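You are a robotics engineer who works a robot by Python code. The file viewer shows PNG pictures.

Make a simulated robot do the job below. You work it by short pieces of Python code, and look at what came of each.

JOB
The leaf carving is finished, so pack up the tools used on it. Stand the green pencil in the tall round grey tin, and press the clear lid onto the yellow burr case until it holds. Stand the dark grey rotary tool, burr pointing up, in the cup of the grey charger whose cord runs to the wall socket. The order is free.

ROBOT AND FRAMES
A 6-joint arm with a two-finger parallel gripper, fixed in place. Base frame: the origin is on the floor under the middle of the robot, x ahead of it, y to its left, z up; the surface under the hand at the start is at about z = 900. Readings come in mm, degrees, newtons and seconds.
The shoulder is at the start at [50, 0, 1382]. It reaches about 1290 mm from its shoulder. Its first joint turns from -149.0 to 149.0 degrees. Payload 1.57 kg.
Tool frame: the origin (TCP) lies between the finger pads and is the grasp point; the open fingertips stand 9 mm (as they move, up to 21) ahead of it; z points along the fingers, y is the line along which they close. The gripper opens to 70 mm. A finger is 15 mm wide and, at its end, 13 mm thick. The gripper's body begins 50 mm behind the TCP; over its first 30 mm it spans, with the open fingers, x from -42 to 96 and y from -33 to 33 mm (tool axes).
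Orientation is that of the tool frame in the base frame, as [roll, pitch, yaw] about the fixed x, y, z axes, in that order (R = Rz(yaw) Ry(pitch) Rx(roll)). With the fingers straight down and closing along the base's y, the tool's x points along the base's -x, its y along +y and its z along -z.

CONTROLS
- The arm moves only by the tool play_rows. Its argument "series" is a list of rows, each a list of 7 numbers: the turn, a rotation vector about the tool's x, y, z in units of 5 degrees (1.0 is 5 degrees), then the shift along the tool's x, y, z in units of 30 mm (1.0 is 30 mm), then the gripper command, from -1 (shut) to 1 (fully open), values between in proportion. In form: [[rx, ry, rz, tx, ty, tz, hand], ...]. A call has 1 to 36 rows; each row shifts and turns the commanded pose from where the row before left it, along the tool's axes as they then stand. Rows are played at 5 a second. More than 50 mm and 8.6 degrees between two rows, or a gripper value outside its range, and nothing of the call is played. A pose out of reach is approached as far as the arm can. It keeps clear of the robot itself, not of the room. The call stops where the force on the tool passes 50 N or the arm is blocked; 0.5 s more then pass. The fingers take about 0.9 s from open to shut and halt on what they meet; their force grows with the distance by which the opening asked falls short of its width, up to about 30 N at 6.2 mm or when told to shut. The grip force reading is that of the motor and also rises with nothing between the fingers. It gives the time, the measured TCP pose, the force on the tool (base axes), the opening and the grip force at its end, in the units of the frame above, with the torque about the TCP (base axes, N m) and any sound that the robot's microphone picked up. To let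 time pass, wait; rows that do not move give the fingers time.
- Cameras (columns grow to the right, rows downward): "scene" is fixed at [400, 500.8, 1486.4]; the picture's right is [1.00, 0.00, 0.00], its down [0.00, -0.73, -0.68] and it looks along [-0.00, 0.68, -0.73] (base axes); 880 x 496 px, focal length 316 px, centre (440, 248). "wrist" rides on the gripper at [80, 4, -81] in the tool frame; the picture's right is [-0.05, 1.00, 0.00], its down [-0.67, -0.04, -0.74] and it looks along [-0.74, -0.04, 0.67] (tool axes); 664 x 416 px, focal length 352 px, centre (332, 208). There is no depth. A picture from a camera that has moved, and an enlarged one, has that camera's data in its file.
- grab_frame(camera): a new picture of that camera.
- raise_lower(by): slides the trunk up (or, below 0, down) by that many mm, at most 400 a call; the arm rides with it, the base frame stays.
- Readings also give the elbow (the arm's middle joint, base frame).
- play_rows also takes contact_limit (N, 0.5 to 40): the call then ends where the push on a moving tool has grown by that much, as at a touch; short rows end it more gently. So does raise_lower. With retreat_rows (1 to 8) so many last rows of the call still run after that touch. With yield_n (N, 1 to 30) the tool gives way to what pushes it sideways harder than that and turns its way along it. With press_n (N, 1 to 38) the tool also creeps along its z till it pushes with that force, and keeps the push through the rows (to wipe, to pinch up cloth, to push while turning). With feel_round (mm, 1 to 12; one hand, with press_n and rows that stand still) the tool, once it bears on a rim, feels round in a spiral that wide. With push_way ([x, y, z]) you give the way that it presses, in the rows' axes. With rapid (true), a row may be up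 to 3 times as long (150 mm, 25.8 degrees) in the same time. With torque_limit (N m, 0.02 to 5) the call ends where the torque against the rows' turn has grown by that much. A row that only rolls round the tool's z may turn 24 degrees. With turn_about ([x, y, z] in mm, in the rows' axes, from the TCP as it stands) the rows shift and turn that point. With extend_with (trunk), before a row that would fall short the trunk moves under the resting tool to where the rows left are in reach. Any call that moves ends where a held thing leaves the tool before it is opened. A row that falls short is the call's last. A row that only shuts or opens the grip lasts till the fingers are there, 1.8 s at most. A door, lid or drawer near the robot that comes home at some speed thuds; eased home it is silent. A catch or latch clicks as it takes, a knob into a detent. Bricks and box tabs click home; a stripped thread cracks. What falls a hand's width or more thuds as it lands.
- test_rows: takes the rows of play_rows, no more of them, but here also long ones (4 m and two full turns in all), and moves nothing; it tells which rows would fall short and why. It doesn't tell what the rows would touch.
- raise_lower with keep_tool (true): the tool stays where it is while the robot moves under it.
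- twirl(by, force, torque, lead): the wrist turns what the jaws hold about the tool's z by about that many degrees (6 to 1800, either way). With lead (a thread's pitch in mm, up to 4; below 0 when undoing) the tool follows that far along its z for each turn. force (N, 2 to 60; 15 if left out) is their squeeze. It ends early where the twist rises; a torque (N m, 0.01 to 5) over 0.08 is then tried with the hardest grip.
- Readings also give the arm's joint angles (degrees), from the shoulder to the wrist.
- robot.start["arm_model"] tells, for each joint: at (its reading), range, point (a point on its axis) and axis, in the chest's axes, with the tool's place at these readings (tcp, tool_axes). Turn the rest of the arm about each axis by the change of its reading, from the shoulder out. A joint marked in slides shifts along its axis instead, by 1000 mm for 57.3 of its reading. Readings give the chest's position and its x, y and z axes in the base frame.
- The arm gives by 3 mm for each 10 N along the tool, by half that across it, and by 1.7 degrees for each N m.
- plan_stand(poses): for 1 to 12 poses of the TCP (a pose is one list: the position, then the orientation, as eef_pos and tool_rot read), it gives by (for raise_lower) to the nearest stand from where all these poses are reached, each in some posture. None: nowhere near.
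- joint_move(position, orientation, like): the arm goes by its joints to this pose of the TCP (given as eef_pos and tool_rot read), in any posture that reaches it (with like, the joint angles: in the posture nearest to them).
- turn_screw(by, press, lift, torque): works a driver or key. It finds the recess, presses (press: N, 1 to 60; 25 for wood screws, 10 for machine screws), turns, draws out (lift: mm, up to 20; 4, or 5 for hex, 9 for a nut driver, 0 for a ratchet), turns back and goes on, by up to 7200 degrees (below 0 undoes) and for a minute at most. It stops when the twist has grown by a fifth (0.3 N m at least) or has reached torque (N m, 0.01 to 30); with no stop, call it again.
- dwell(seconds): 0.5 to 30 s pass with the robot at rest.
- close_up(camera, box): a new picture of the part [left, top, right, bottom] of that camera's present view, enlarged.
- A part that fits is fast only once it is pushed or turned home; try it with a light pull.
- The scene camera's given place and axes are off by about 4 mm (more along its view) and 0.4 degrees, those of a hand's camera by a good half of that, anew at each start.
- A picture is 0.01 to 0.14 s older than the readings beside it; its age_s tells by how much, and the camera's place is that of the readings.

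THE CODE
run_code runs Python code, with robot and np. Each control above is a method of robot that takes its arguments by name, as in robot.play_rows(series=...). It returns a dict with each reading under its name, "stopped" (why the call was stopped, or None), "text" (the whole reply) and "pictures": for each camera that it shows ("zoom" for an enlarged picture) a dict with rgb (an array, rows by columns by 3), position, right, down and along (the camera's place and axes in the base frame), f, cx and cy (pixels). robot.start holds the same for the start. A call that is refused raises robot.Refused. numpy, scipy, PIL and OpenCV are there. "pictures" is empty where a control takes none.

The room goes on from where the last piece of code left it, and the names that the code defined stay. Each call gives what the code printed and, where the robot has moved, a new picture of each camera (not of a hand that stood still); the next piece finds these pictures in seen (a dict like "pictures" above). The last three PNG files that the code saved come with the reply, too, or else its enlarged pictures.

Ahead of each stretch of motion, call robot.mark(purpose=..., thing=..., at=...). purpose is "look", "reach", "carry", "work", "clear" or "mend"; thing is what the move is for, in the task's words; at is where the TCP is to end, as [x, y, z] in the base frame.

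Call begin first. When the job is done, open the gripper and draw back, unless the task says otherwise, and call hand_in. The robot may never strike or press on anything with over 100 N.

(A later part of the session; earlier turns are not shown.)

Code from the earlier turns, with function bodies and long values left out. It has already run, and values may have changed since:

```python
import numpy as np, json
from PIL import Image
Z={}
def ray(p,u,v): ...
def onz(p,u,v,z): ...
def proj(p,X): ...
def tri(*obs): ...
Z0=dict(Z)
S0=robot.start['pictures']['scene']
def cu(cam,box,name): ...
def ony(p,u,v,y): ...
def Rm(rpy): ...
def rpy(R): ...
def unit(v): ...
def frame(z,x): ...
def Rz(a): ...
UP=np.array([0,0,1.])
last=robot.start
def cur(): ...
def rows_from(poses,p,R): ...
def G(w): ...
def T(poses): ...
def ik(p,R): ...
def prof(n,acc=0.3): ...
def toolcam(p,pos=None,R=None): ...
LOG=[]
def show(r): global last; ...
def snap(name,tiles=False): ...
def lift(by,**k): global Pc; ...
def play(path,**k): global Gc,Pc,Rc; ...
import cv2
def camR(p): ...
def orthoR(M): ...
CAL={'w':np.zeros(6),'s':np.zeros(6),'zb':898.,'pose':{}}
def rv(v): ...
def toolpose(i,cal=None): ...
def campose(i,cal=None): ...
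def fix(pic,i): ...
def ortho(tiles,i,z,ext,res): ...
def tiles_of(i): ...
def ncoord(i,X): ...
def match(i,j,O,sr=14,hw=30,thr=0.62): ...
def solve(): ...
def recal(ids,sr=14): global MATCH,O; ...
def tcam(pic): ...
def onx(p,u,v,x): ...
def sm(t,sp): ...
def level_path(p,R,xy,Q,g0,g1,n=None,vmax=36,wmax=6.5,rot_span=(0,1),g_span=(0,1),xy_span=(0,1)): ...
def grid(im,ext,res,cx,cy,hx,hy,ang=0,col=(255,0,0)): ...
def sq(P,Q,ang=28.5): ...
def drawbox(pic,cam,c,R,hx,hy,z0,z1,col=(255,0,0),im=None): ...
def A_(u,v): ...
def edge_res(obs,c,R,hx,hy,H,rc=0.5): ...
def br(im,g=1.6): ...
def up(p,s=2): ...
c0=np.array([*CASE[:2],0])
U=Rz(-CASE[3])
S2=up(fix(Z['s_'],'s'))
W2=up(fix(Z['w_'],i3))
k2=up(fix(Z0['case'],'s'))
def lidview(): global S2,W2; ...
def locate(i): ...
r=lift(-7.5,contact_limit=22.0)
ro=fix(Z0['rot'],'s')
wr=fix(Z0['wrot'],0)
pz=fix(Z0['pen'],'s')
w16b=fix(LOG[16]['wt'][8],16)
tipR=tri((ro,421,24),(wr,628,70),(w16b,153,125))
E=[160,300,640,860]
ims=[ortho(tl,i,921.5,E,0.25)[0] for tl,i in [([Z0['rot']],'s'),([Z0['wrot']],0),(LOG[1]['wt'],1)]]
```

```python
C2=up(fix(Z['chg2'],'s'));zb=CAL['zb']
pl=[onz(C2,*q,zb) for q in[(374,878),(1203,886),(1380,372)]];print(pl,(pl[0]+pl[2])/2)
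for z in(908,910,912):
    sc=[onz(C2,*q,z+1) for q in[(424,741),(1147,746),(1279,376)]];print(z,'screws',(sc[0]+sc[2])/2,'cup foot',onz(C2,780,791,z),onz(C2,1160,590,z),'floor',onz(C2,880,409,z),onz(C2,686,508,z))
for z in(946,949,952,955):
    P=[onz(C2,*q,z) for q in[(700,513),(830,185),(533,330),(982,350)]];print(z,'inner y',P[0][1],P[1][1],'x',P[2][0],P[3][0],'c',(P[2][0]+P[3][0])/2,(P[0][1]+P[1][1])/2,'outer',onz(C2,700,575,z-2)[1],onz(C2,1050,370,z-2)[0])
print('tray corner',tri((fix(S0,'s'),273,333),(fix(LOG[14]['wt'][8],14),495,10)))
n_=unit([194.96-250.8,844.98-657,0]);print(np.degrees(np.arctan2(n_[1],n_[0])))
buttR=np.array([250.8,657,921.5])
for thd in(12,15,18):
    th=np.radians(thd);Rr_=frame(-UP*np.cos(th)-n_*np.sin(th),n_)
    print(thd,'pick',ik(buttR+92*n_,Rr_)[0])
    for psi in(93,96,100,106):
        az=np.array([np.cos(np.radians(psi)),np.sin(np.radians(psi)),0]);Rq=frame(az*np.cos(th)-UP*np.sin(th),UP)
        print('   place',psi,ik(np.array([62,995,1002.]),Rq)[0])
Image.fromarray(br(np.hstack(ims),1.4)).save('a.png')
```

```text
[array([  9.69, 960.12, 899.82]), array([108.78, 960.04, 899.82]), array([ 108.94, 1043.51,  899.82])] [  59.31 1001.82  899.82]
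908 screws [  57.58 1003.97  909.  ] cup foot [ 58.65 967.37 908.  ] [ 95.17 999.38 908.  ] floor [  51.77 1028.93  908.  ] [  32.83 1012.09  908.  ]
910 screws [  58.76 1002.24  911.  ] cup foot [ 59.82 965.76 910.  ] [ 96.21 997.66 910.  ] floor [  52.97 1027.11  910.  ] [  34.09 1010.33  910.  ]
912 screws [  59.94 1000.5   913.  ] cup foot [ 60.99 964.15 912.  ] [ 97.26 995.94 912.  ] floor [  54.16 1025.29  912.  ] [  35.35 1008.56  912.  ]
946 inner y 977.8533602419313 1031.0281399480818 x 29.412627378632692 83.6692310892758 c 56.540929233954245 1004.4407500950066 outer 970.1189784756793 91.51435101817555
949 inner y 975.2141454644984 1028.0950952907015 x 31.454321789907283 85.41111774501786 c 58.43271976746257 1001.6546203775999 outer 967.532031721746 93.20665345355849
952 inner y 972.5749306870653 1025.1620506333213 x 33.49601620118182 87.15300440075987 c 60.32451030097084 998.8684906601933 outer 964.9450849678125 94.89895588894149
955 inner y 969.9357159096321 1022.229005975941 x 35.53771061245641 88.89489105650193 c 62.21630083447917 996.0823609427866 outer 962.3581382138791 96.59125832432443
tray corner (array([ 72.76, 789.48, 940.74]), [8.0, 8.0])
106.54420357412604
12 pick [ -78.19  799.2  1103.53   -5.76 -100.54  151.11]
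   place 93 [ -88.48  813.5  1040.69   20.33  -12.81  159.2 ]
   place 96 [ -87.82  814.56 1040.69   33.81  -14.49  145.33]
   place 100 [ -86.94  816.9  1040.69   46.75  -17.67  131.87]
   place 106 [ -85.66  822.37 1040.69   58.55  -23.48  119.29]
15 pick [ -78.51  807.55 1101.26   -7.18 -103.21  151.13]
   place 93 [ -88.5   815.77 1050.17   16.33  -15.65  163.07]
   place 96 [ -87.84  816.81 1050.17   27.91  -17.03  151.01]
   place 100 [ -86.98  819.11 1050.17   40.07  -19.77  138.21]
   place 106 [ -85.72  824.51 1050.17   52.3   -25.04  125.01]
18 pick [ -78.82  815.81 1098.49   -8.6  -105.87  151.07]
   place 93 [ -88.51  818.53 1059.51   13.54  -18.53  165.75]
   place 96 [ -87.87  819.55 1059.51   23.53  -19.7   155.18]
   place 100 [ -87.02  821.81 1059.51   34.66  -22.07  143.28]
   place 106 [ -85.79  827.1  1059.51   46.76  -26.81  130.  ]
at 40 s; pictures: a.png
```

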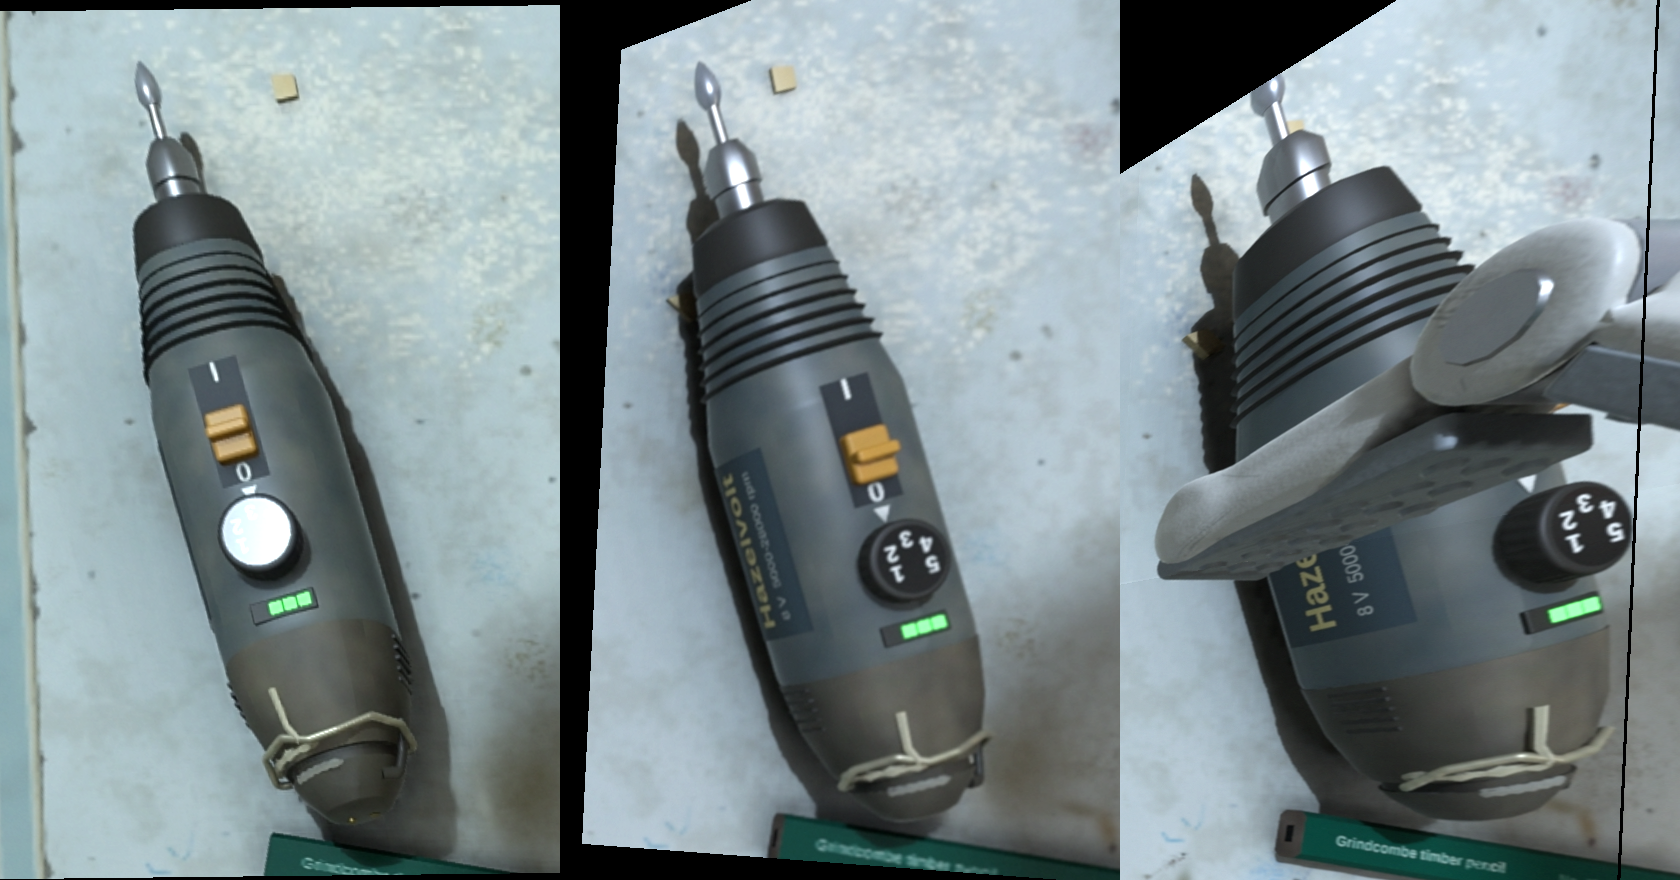

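```python
Pc,Rc=toolpose(len(LOG)-1)
robot.mark(purpose='clear',thing='clear lid',at=[48,608,978])
play([(Pc,Rc,1)])
lift(41)
thR=np.radians(18)
Rr_=frame(-UP*np.cos(thR)-n_*np.sin(thR),n_)
buttR=np.array([251.3,657.2,921.5]);n_=unit([194.96-251.3,844.98-657.2,0]);Rr_=frame(-UP*np.cos(thR)-n_*np.sin(thR),n_)
pr=buttR+88*n_-6*Rr_[:,2];print(pr)
assert last['gripper_width']>68 and abs(last['ft_force'][2])<2
pf=level_path(Pc,Rc,pr,Rr_,1,G(62),wmax=8.3,g_span=(0.5,1))
t_=robot.test_rows(series=rows_from(pf,Pc,Rc))['text'];print(len(pf),t_)
assert t_.startswith('every')
robot.mark(purpose='reach',thing='dark grey rotary tool',at=list(map(float,pr)))
play(pf)
snap('prerot',True);iR=len(LOG)-1;locate(iR);print(toolpose(iR)[0],rpy(toolpose(iR)[1]),rpy(Rr_))
cu('scene',[170,395,280,490],'a');
```

```text
{'stopped': None, 'clock': 40.5, 'eef_pos': [48.4, 608.5, 937.2], 'tool_rot': [180.0, 5.8, -151.4], 'ft_force': [0.7, 1.0, 0.1], 'mean force': [-0.47, 0.1, 0.82], 'torque': [-0.03, 0.0, -0.03], 'gripper_width': 69.9, 'grasp_force': 0.0, 'joint angles': [-91.7, 0.0, 3.6, 3.2, -5.2, -87.3, 63.3], "joints allow a turn about the tool's z of": [100.0, -230.0], 'trunk travel left (down, up)': [-618.0, 352.0], 'chest position': [-1.6, 0.4, 1123.2]}
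err [ 0.34  0.36 -0.4 ] [-0.01  0.03  0.06]
{'stopped': None, 'clock': 41.5, 'eef_pos': [48.3, 609.3, 979.4], 'tool_rot': [179.9, 5.8, -151.5], 'ft_force': [-0.1, 0.1, -0.7], 'torque': [0.0, 0.03, 0.02], 'gripper_width': 69.9, 'grasp_force': 0.0, 'joint angles': [-91.7, 0.0, 3.6, 3.3, -5.2, -87.3, 63.3], 'trunk travel left (down, up)': [-659.0, 311.0], 'chest position': [-0.3, 0.7, 1165.0]}
Pc [ 48.06 608.14 978.6 ]
[225.48 743.26 927.21]
16 every row is in reach
{'stopped': None, 'clock': 45.0, 'eef_pos': [226.2, 744.8, 987.1], 'tool_rot': [179.6, 17.9, 106.6], 'ft_force': [-0.9, 0.3, 0.6], 'torque': [-0.02, -0.04, 0.02], 'gripper_width': 63.7, 'grasp_force': 0.0, 'joint angles': [-78.8, 0.0, 9.7, 9.4, -8.9, -105.6, 151.0], "joints allow a turn about the tool's z of": [20.0, -320.0], 'trunk travel left (down, up)': [-659.0, 311.0], 'chest position': [-0.1, 0.2, 1163.1]}
err [0.72 1.54 0.35] [ 0.2  -0.34  0.02]
located 90 [ 0.27  0.46  0.03  0.08 -0.07  0.03]
[225.12 744.79 987.  ] [179.72  17.86 106.51] [180.   18.  106.7]
at 45 s; pictures: scene, wrist, a.png
```

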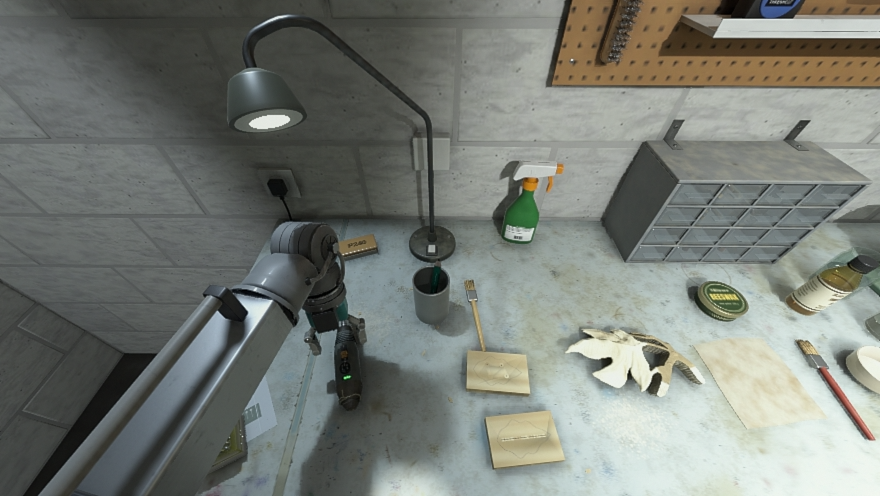

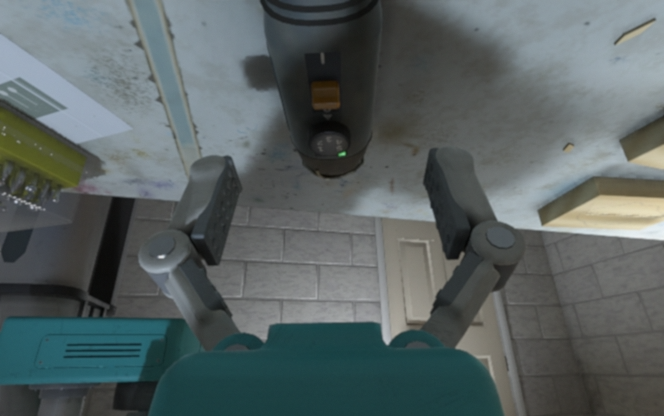

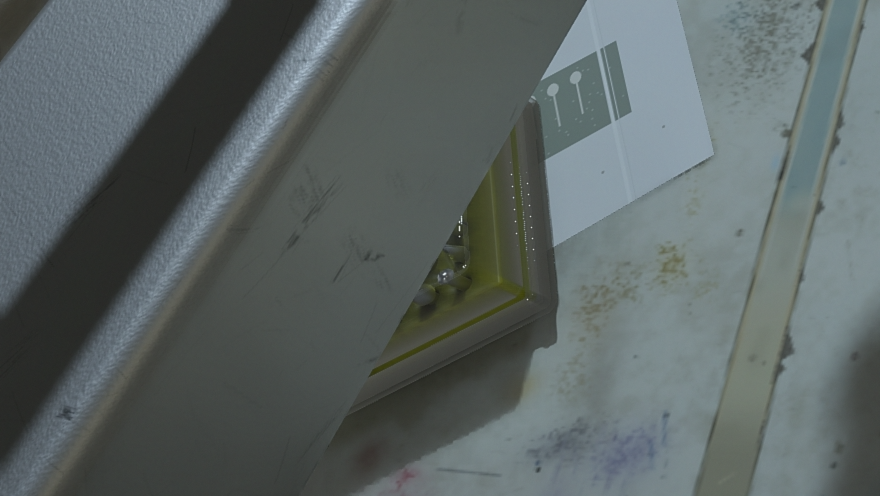

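```python
Pc,Rc=toolpose(iR)
r=lift(-59.5)
if r['stopped'] is None and abs(r['ft_force'][2])<3:
    play([(Pc,Rc,-1)])
snap('rotgrip',True);iG=len(LOG)-1;locate(iG)
tp,tR=toolpose(iG);print(tp,rpy(tR))
cu('wrist',[202,80,462,300],'g1');cu('scene',[300,300,400,420],'g2')
g1=fix(Z['g1'],iG);g2=fix(Z['g2'],'s')
print(proj(g1,[232.76,715.83,950.14]),proj(g2,[238.9,700.84,943.37]))
```

```text
{'stopped': None, 'clock': 46.1, 'eef_pos': [225.5, 746.3, 925.9], 'tool_rot': [179.8, 18.1, 106.7], 'ft_force': [0.0, 0.8, -1.0], 'torque': [-0.03, 0.04, 0.01], 'gripper_width': 63.7, 'grasp_force': 0.1, 'joint angles': [-78.8, 0.0, 9.8, 9.5, -8.8, -105.8, 150.8], 'trunk travel left (down, up)': [-600.0, 370.0], 'chest position': [-0.2, 0.9, 1103.4]}
Pc [225.12 744.79 927.5 ]
{'stopped': None, 'clock': 47.6, 'eef_pos': [225.0, 746.4, 927.0], 'tool_rot': [179.8, 18.1, 106.7], 'ft_force': [0.3, -0.2, 0.6], 'mean force': [-0.02, -0.32, 0.29], 'torque': [-0.04, -0.01, -0.02], 'gripper_width': 43.3, 'grasp_force': 29.9, 'joint angles': [-78.8, 0.0, 9.8, 9.5, -8.9, -105.8, 150.9], "joints allow a turn about the tool's z of": [20.0, -320.0], 'trunk travel left (down, up)': [-600.0, 370.0], 'chest position': [-0.5, 0.7, 1104.0]}
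err [-0.12  1.61 -0.5 ] [-0.25  0.    0.17]
located 63 [ 0.76 -0.82  0.02 -0.02  0.01  0.03]
[224.88 745.13 927.34] [179.83  18.05 106.67]
[332.8 383.8] [428.69 320.54]
at 48 s; pictures: scene, wrist, g1.png, g2.png
```

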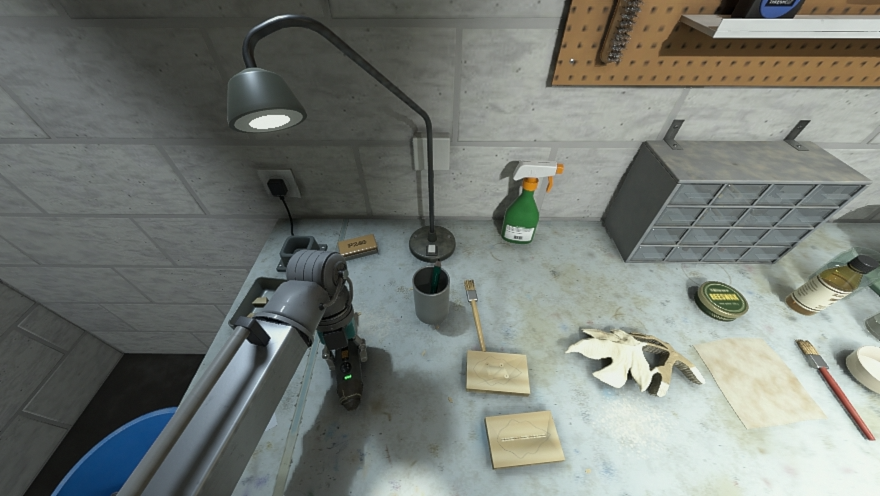

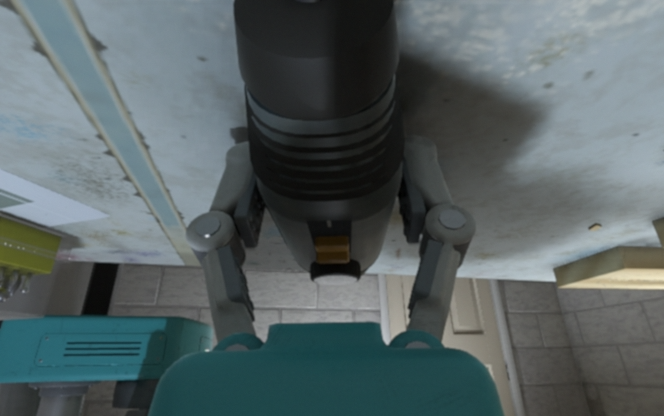

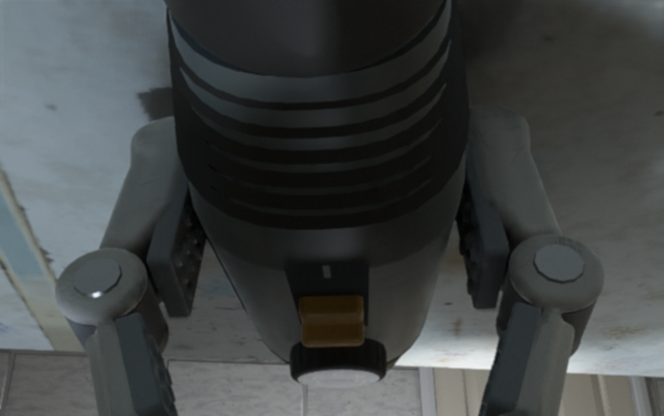

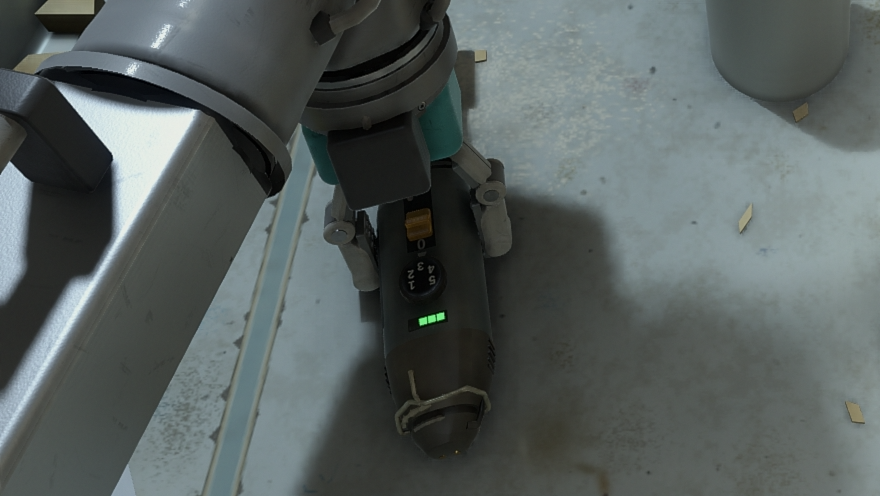

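```python
rb_t=tR.T@(buttR-tp);rt_t=tR.T@(np.array([194.96,844.98,920.9])-tp);led_t=tR.T@(np.array([238.9,700.84,943.37])-tp)
rb_t[1]=rt_t[1]=0
ax_t=unit(rt_t-rb_t);print(rb_t,rt_t,np.degrees(np.arctan2(-ax_t[2],ax_t[0])))
CUP=np.array([59,1001.2])
robot.mark(purpose='carry',thing='dark grey rotary tool',at=[59.5,995.5,1000])
Pc,Rc=tp.copy(),tR.copy()
lift(76)
snap('rotup');Z0['g1']=Z['g1']
cu('wrist',[202,80,462,300],'g1')
th2=np.arctan2(-ax_t[2],ax_t[0]);az=np.array([np.cos(np.radians(94)),np.sin(np.radians(94)),0]);Rq=frame(az*np.cos(th2)-UP*np.sin(th2),UP)
pg=level_path(Pc,Rc,CUP-(Rq@rb_t)[:2],Rq,-1,-1,wmax=6.5,rot_span=(0,0.92))
print(len(pg),robot.test_rows(series=rows_from(pg,Pc,Rc))['text'])
for q,Q,g in pg: print(q,'butt',q+Q@rb_t,'cam',q+Q@[100,0,-95],ik(q,Q)[0][3:])
```

```text
[-85.49   0.    34.01] [101.1    0.   -26.18] 17.87924098367164
{'stopped': None, 'clock': 49.1, 'eef_pos': [225.5, 745.4, 1004.9], 'tool_rot': [179.7, 18.0, 106.8], 'ft_force': [0.6, -0.8, -3.2], 'torque': [0.04, 0.01, -0.01], 'gripper_width': 43.3, 'grasp_force': 29.2, 'joint angles': [-78.8, 0.0, 9.8, 9.4, -8.8, -105.8, 150.8], 'trunk travel left (down, up)': [-676.0, 294.0], 'chest position': [0.4, 0.2, 1180.5]}
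Pc [ 224.88  745.13 1003.34]
20 every row is in reach
[ 223.5   747.21 1002.48] butt [249.77 659.34 995.22] cam [ 187.88  865.56 1063.72] [  -8.41 -105.03  151.19]
[ 219.46  753.31 1000.19] butt [245.23 665.72 988.82] cam [ 184.94  868.99 1066.92] [  -7.28 -102.7   151.96]
[213.04 763.01 997.34] butt [237.94 676.25 979.53] cam [ 180.32  873.97 1072.45] [ -5.58 -98.99 153.07]
[204.67 775.66 995.03] butt [228.35 690.63 969.07] cam [ 174.36  879.7  1080.36] [ -3.55 -94.18 154.34]
[194.93 790.38 994.29] butt [217.07 708.23 959.28] cam [ 167.47  885.41 1090.42] [ -1.4  -88.62 155.61]
[184.47 806.18 995.68] butt [204.87 728.03 951.62] cam [ 160.09  890.62 1101.99] [  0.69 -82.75 156.78]
[173.89 822.16 999.28] butt [192.42 748.99 946.67] cam [ 152.65  894.93 1114.52] [  2.64 -76.81 157.79]
[ 163.31  838.15 1005.04] butt [179.88 770.87 944.51] cam [ 145.24  898.31 1127.84] [  4.48 -70.83 158.65]
[ 152.73  854.13 1012.89] butt [167.26 793.58 945.16] cam [ 137.8   900.92 1141.79] [  6.23 -64.79 159.38]
[ 142.15  870.11 1022.74] butt [154.59 817.05 948.62] cam [ 130.3   902.91 1156.19] [  7.9  -58.72 159.99]
[ 131.57  886.09 1034.47] butt [141.9  841.19 954.84] cam [ 122.71  904.46 1170.89] [  9.53 -52.6  160.48]
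[ 120.99  902.08 1047.93] butt [129.21 865.9  963.74] cam [ 114.99  905.75 1185.69] [ 11.12 -46.45 160.84]
[ 110.42  918.06 1062.97] butt [116.54 891.07 975.23] cam [ 107.1   906.95 1200.41] [ 12.73 -40.26 161.04]
[  99.84  934.04 1079.07] butt [103.96 916.4  988.87] cam [  98.97  908.51 1214.62] [ 14.36 -34.15 161.07]
[  89.38  949.84 1094.72] butt [  91.75  940.92 1003.19] cam [  90.55  911.41 1227.19] [ 15.86 -28.55 160.98]
[  79.63  964.57 1108.17] butt [  80.62  962.87 1016.19] cam [  82.32  915.8  1237.16] [ 17.07 -23.91 160.86]
[  71.26  977.21 1117.86] butt [  71.32  980.59 1025.92] cam [  74.93  921.37 1243.93] [ 17.74 -20.62 160.92]
[  64.84  986.91 1122.71] butt [  64.45  992.8  1030.89] cam [  68.97  927.65 1247.19] [ 17.63 -18.94 161.41]
[  60.8   993.01 1123.14] butt [  60.38  999.12 1031.35] cam [  64.97  933.44 1247.48] [ 16.9  -18.72 162.21]
[  59.43  995.09 1123.14] butt [  59.   1001.2  1031.35] cam [  63.59  935.52 1247.48] [ 16.62 -18.69 162.51]
at 49 s; pictures: scene, wrist, g1.png
```

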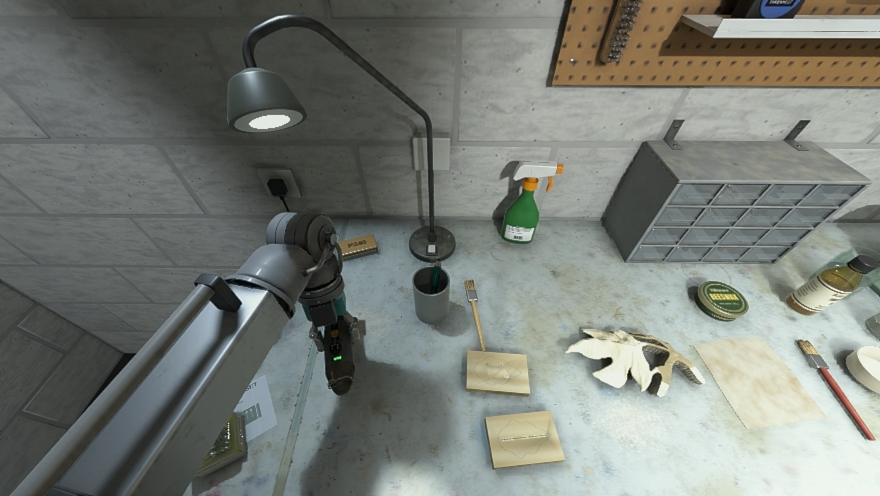

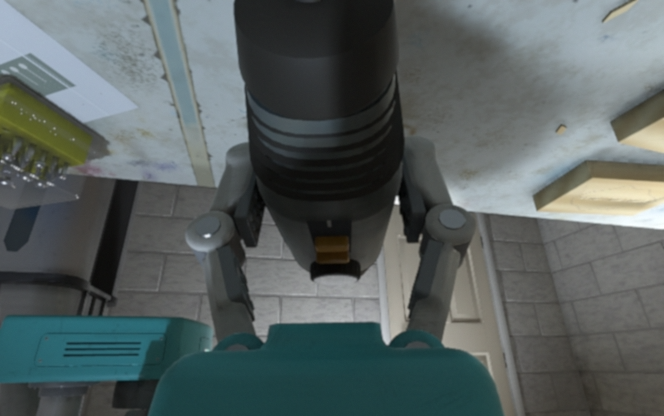

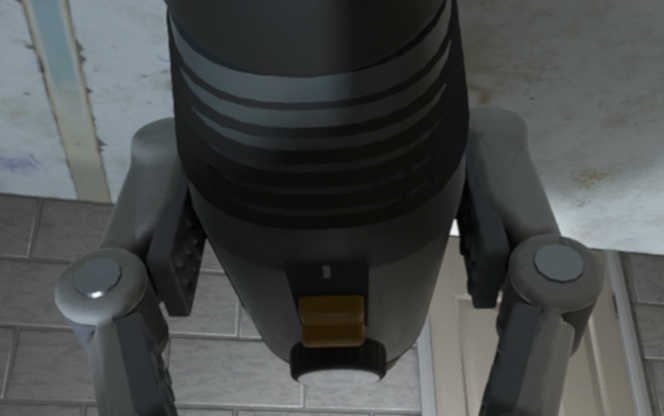

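```python
play(pg)
snap('overcup',True);iO=len(LOG)-1;locate(iO)
tp,tR=toolpose(iO);print(tp,rpy(tR),'butt',tp+tR@rb_t,'tip',tp+tR@rt_t)
cu('wrist',[202,130,462,330],'o1');cu('scene',[170,95,340,285],'o2')
o1=up(fix(Z['o1'],iO));o2=up(fix(Z['o2'],'s'))
for nm,p in(('a',o1),('b',o2)):
    im=drawbox(p,p,np.array([*CUP,949.5]),np.eye(3),26.9,26.4,0,0.01,(0,80,255))
    for X in(tp+tR@rb_t,tp+tR@rt_t,tp+tR@led_t):
        u,v=proj(p,X);cv2.circle(im,(int(u),int(v)),4,(255,0,0),1)
    Image.fromarray(im).save(nm+'.png')
```

```text
{'stopped': None, 'clock': 53.6, 'eef_pos': [60.9, 994.1, 1122.8], 'tool_rot': [-179.1, -72.3, 93.3], 'ft_force': [0.3, -0.3, -2.1], 'torque': [-0.02, -0.01, 0.04], 'gripper_width': 43.3, 'grasp_force': 30.0, 'joint angles': [-88.3, 0.0, 9.8, 9.5, 18.0, -18.6, 161.4], "joints allow a turn about the tool's z of": [10.0, -330.0], 'trunk travel left (down, up)': [-676.0, 294.0], 'chest position': [-0.8, 0.7, 1181.3]}
err [ 1.47 -0.99 -0.34] [0.16 0.29 0.16]
located 50 [-0.39  1.57  0.78  0.12 -0.02 -0.06]
[  60.75  994.66 1123.24] [-179.26  -72.34   93.51] butt [  59.92 1001.1  1031.46] tip [  60.74 1000.39 1227.51]
at 54 s; pictures: scene, wrist, o2.png, a.png, b.png
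```

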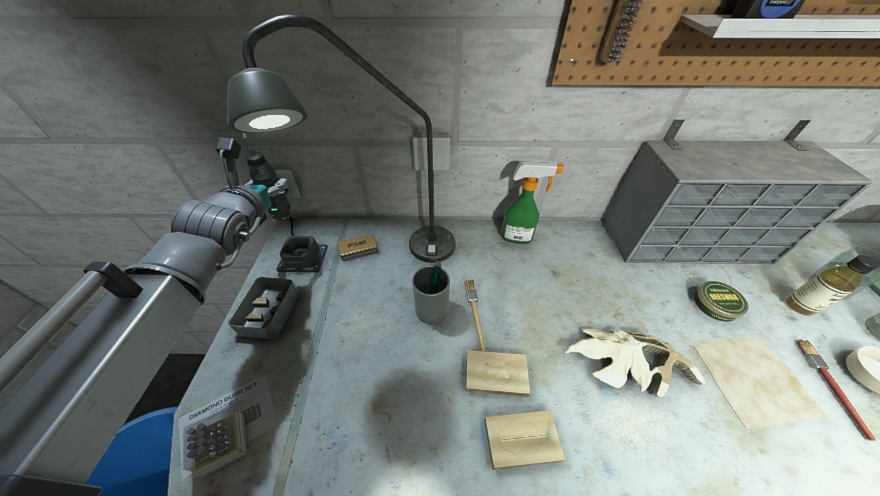

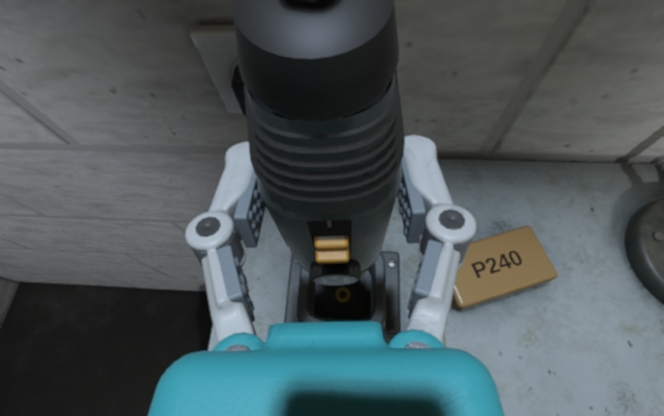

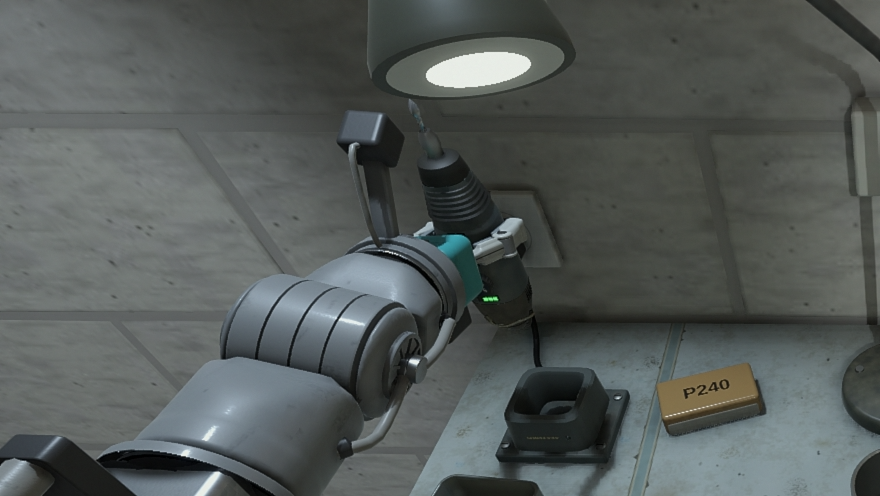

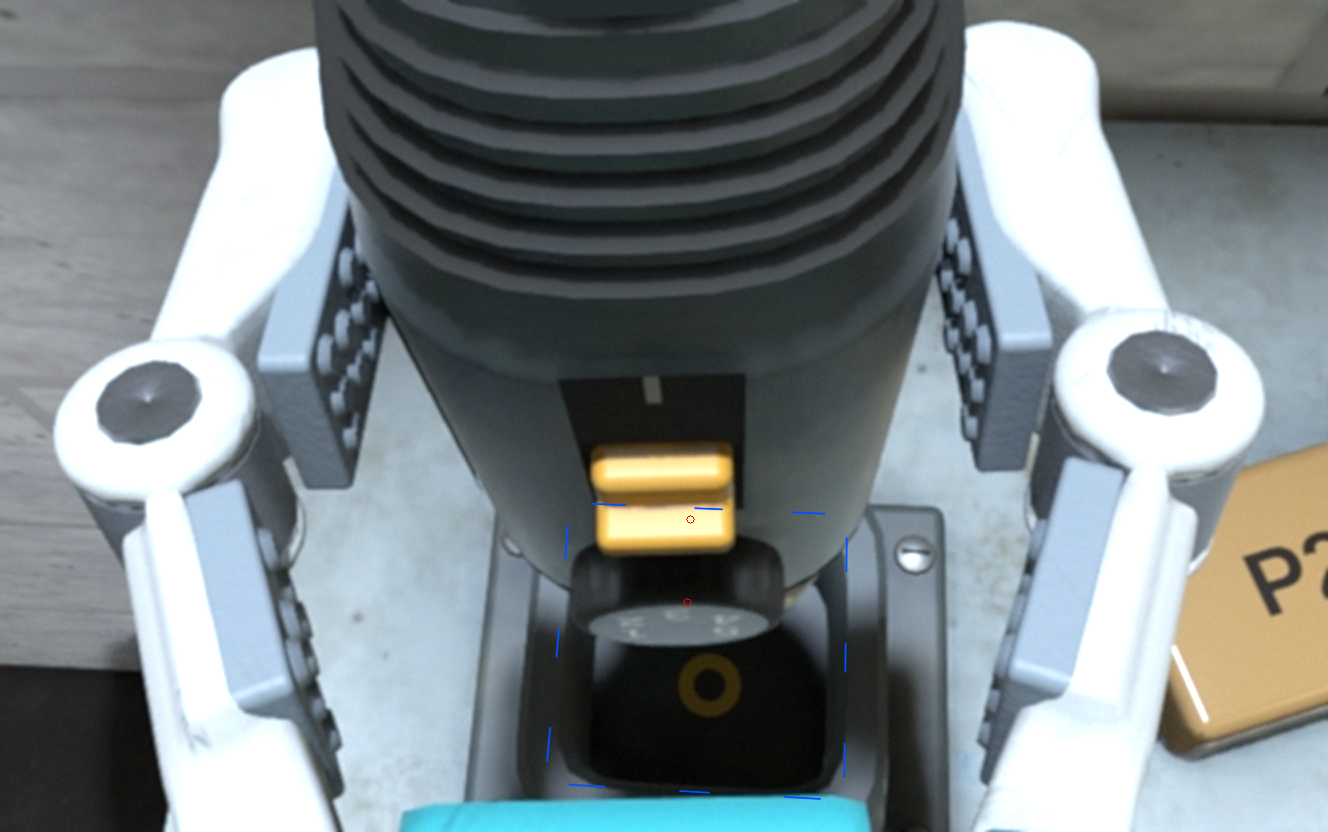

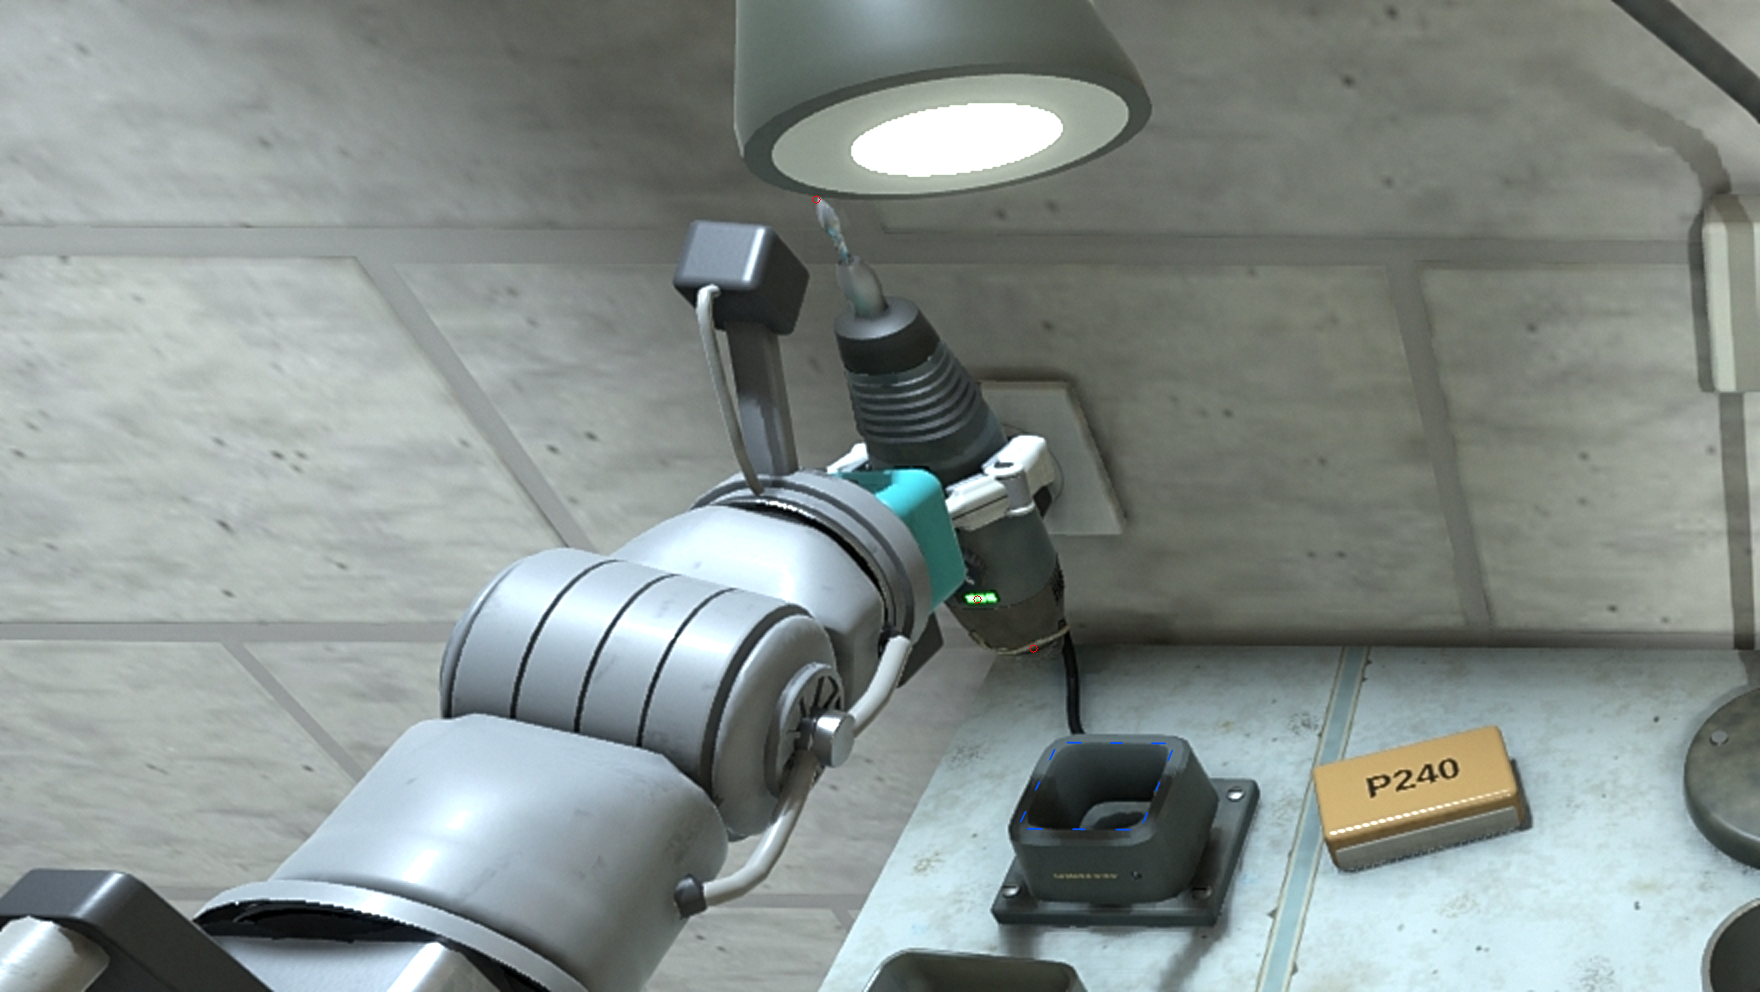

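```python
ring=onz(o1,709,685,910);print('ring',ring)
assert np.linalg.norm(ring[:2]-(tp+tR@rb_t)[:2])<2.5
Pc,Rc=tp.copy(),tR.copy()
r=lift(-110)
if r['stopped'] is None and r['ft_force'][2]<0:
    r=lift(-14,contact_limit=3.0)
snap('incup');tp,tR=toolpose(len(LOG)-1);print('butt',tp+tR@rb_t)
cu('wrist',[202,130,462,330],'o1');cu('scene',[220,170,350,290],'o2')
```

```text
ring [  59.57 1000.99  910.  ]
{'stopped': None, 'clock': 55.4, 'eef_pos': [61.9, 994.6, 1014.0], 'tool_rot': [-179.3, -72.2, 93.4], 'ft_force': [0.1, 0.4, -2.7], 'torque': [-0.02, 0.02, -0.01], 'gripper_width': 43.3, 'grasp_force': 29.6, 'joint angles': [-88.3, 0.0, 9.8, 9.5, 17.7, -18.7, 161.6], 'trunk travel left (down, up)': [-566.0, 404.0], 'chest position': [1.2, 0.0, 1070.1]}
Pc [  60.75  994.66 1013.24]
{'stopped': 'the force on the tool changed by as much as was asked; the commanded pose is now the measured one', 'clock': 56.8, 'eef_pos': [60.7, 994.9, 1003.9], 'tool_rot': [-179.2, -72.1, 93.3], 'ft_force': [0.4, 0.0, -3.3], 'torque': [0.0, 0.0, -0.02], 'gripper_width': 43.3, 'grasp_force': 29.6, 'joint angles': [-88.3, 0.0, 9.8, 9.5, 17.8, -18.8, 161.6], 'trunk travel left (down, up)': [-557.0, 413.0], 'chest position': [0.4, 0.9, 1062.1]}
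clock: 56.8
eef_pos: [60.7, 994.9, 1003.9]
tool_rot: [-179.2, -72.1, 93.3]
ft_force: [0.4, 0.0, -3.3]
torque: [0.0, 0.0, -0.02]
gripper_width: 43.3
grasp_force: 29.6
joint angles: [-88.3, 0.0, 9.8, 9.5, 17.8, -18.8, 161.6]
elbow: [71.2, 719.4, 1060.1]
trunk travel left (down, up): [-557.0, 413.0]
chest position: [0.4, 0.9, 1062.1]
chest axes: [[1.0, 0.0, 0.0001], [0.0, 1.0, -0.0004], [-0.0001, 0.0004, 1.0]]
stopped: the force on the tool changed by as much as was asked; the commanded pose is now the measured one
Pc [  60.75  994.66 1003.9 ]
butt [  59.42 1000.41  911.66]
at 57 s; pictures: scene, wrist, o1.png, o2.png
```

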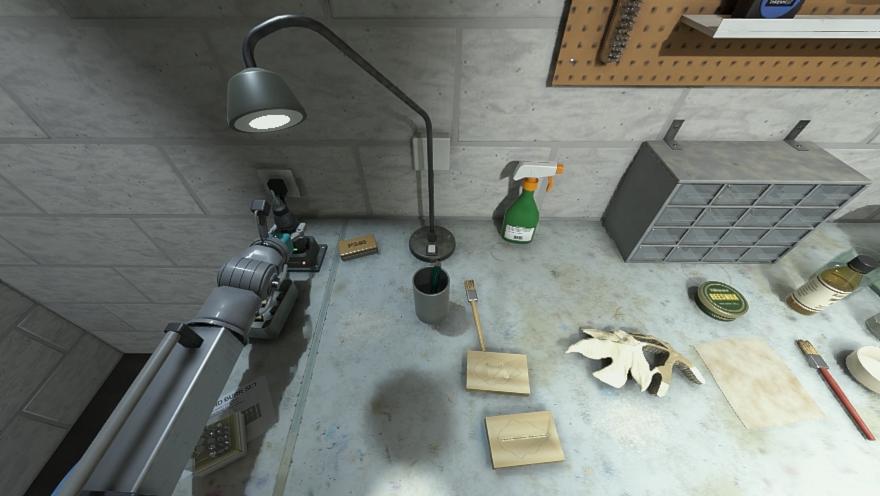

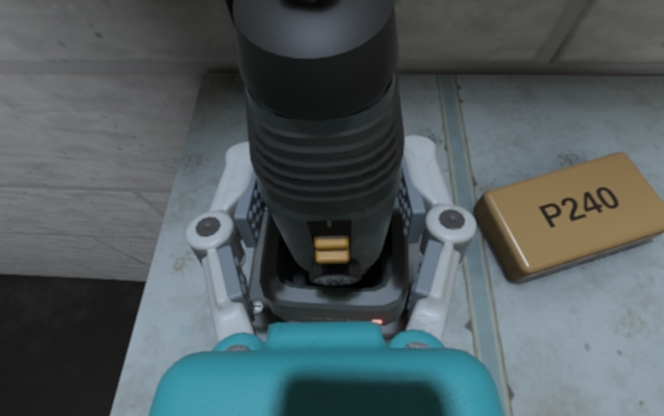

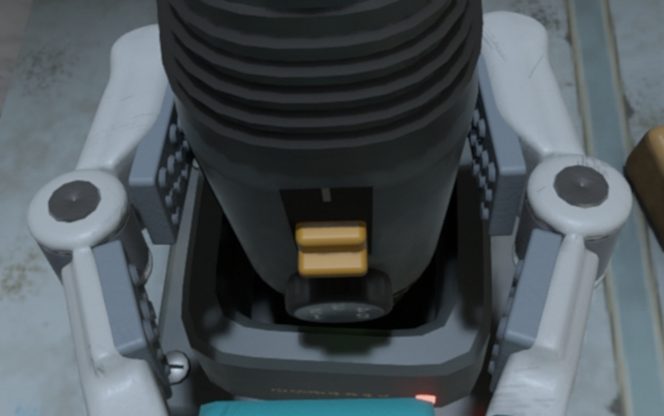

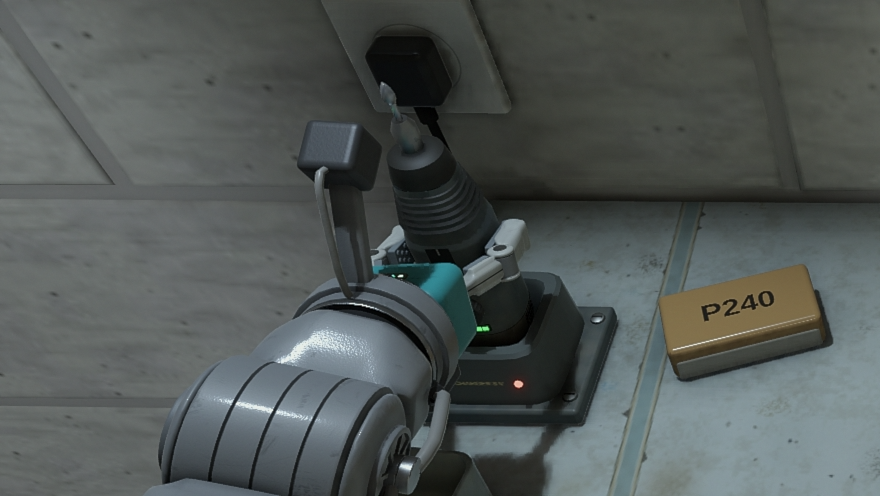

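```python
Pc,Rc=tp.copy(),tR.copy()
back=Pc-az*130
robot.mark(purpose='clear',thing='dark grey rotary tool',at=[float(back[0]),float(back[1]),float(back[2]+70)])
play([(Pc,Rc,1)])
cu('scene',[220,170,350,290],'o2');
```

```text
{'stopped': None, 'clock': 57.5, 'eef_pos': [60.4, 993.3, 1005.4], 'tool_rot': [-179.3, -72.0, 93.3], 'ft_force': [-0.2, -1.0, 0.1], 'mean force': [-0.23, 0.22, -0.54], 'torque': [0.0, -0.01, 0.01], 'gripper_width': 69.6, 'grasp_force': 0.1, 'joint angles': [-88.3, 0.0, 9.8, 9.5, 17.7, -18.9, 161.7], "joints allow a turn about the tool's z of": [10.0, -330.0], 'trunk travel left (down, up)': [-557.0, 413.0], 'chest position': [0.4, 0.7, 1062.1]}
err [ 0.02 -1.08  1.94] [-0.08 -0.12 -0.19]
at 58 s; pictures: scene, wrist, o2.png
```

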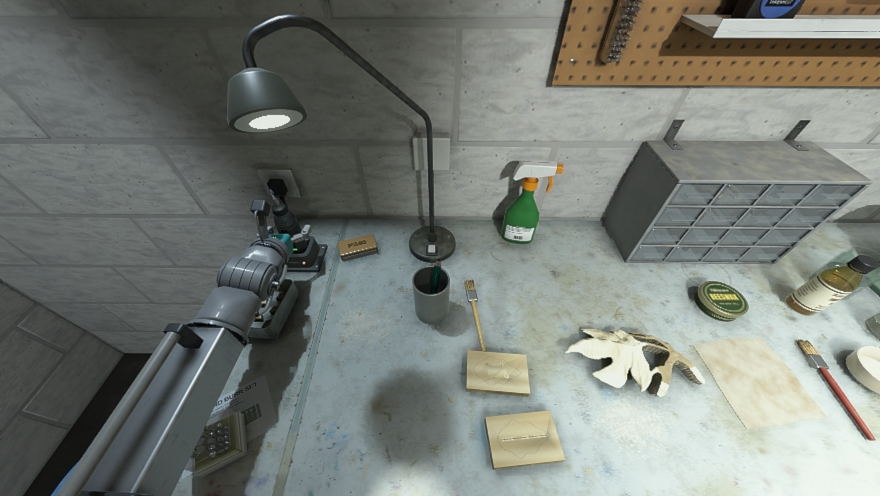

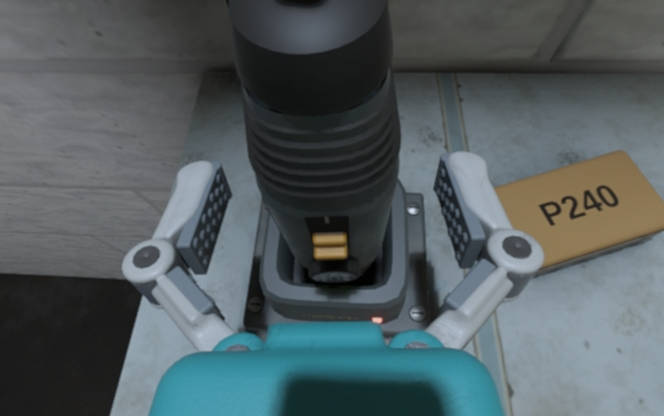

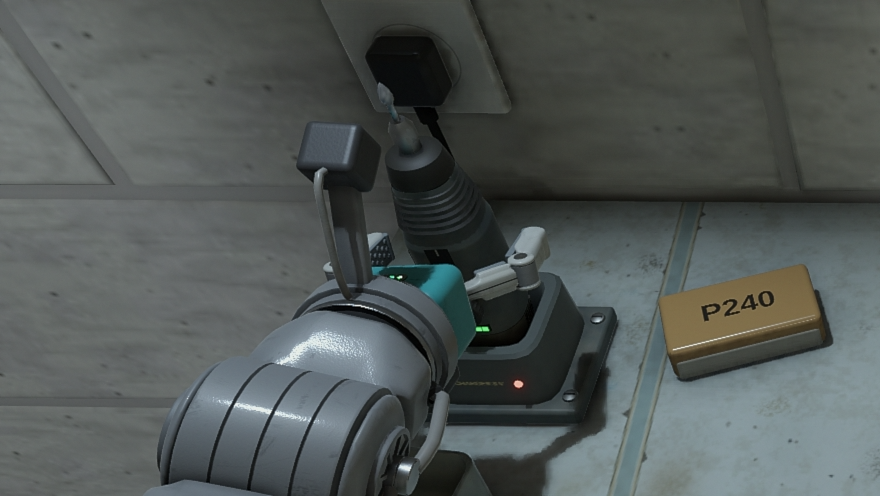

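```python
Pc,Rc=cur()
ph=level_path(Pc,Rc,Pc-az*130,Rc,1,1,vmax=30)
t_=robot.test_rows(series=rows_from(ph,Pc,Rc))['text'];print(t_);assert t_.startswith('every')
play(ph)
lift(80)
cu('scene',[220,170,350,290],'e1');cu('scene',[165,370,290,490],'e2');cu('scene',[390,245,475,335],'e3');
```

```text
every row is in reach
{'stopped': None, 'clock': 59.5, 'eef_pos': [70.7, 864.7, 1005.1], 'tool_rot': [-179.2, -72.1, 93.3], 'ft_force': [0.2, 0.9, 0.1], 'torque': [0.01, 0.0, -0.04], 'gripper_width': 69.6, 'grasp_force': 0.1, 'joint angles': [-87.3, 0.0, 6.1, 5.8, 20.6, -19.1, 158.6], "joints allow a turn about the tool's z of": [10.0, -330.0], 'trunk travel left (down, up)': [-557.0, 413.0], 'chest position': [0.4, 0.8, 1062.1]}
err [ 1.23  1.08 -0.3 ] [0.1  0.04 0.1 ]
{'stopped': None, 'clock': 60.7, 'eef_pos': [70.4, 864.3, 1084.9], 'tool_rot': [-179.0, -72.3, 93.1], 'ft_force': [-0.5, 0.2, 0.7], 'torque': [-0.01, -0.02, -0.02], 'gripper_width': 69.6, 'grasp_force': 0.2, 'joint angles': [-87.3, 0.0, 6.1, 5.8, 20.6, -19.1, 158.6], 'trunk travel left (down, up)': [-637.0, 333.0], 'chest position': [0.0, -0.1, 1142.5]}
Pc [  69.47  863.62 1085.4 ]
at 61 s; pictures: scene, wrist, e1.png, e2.png, e3.png
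```

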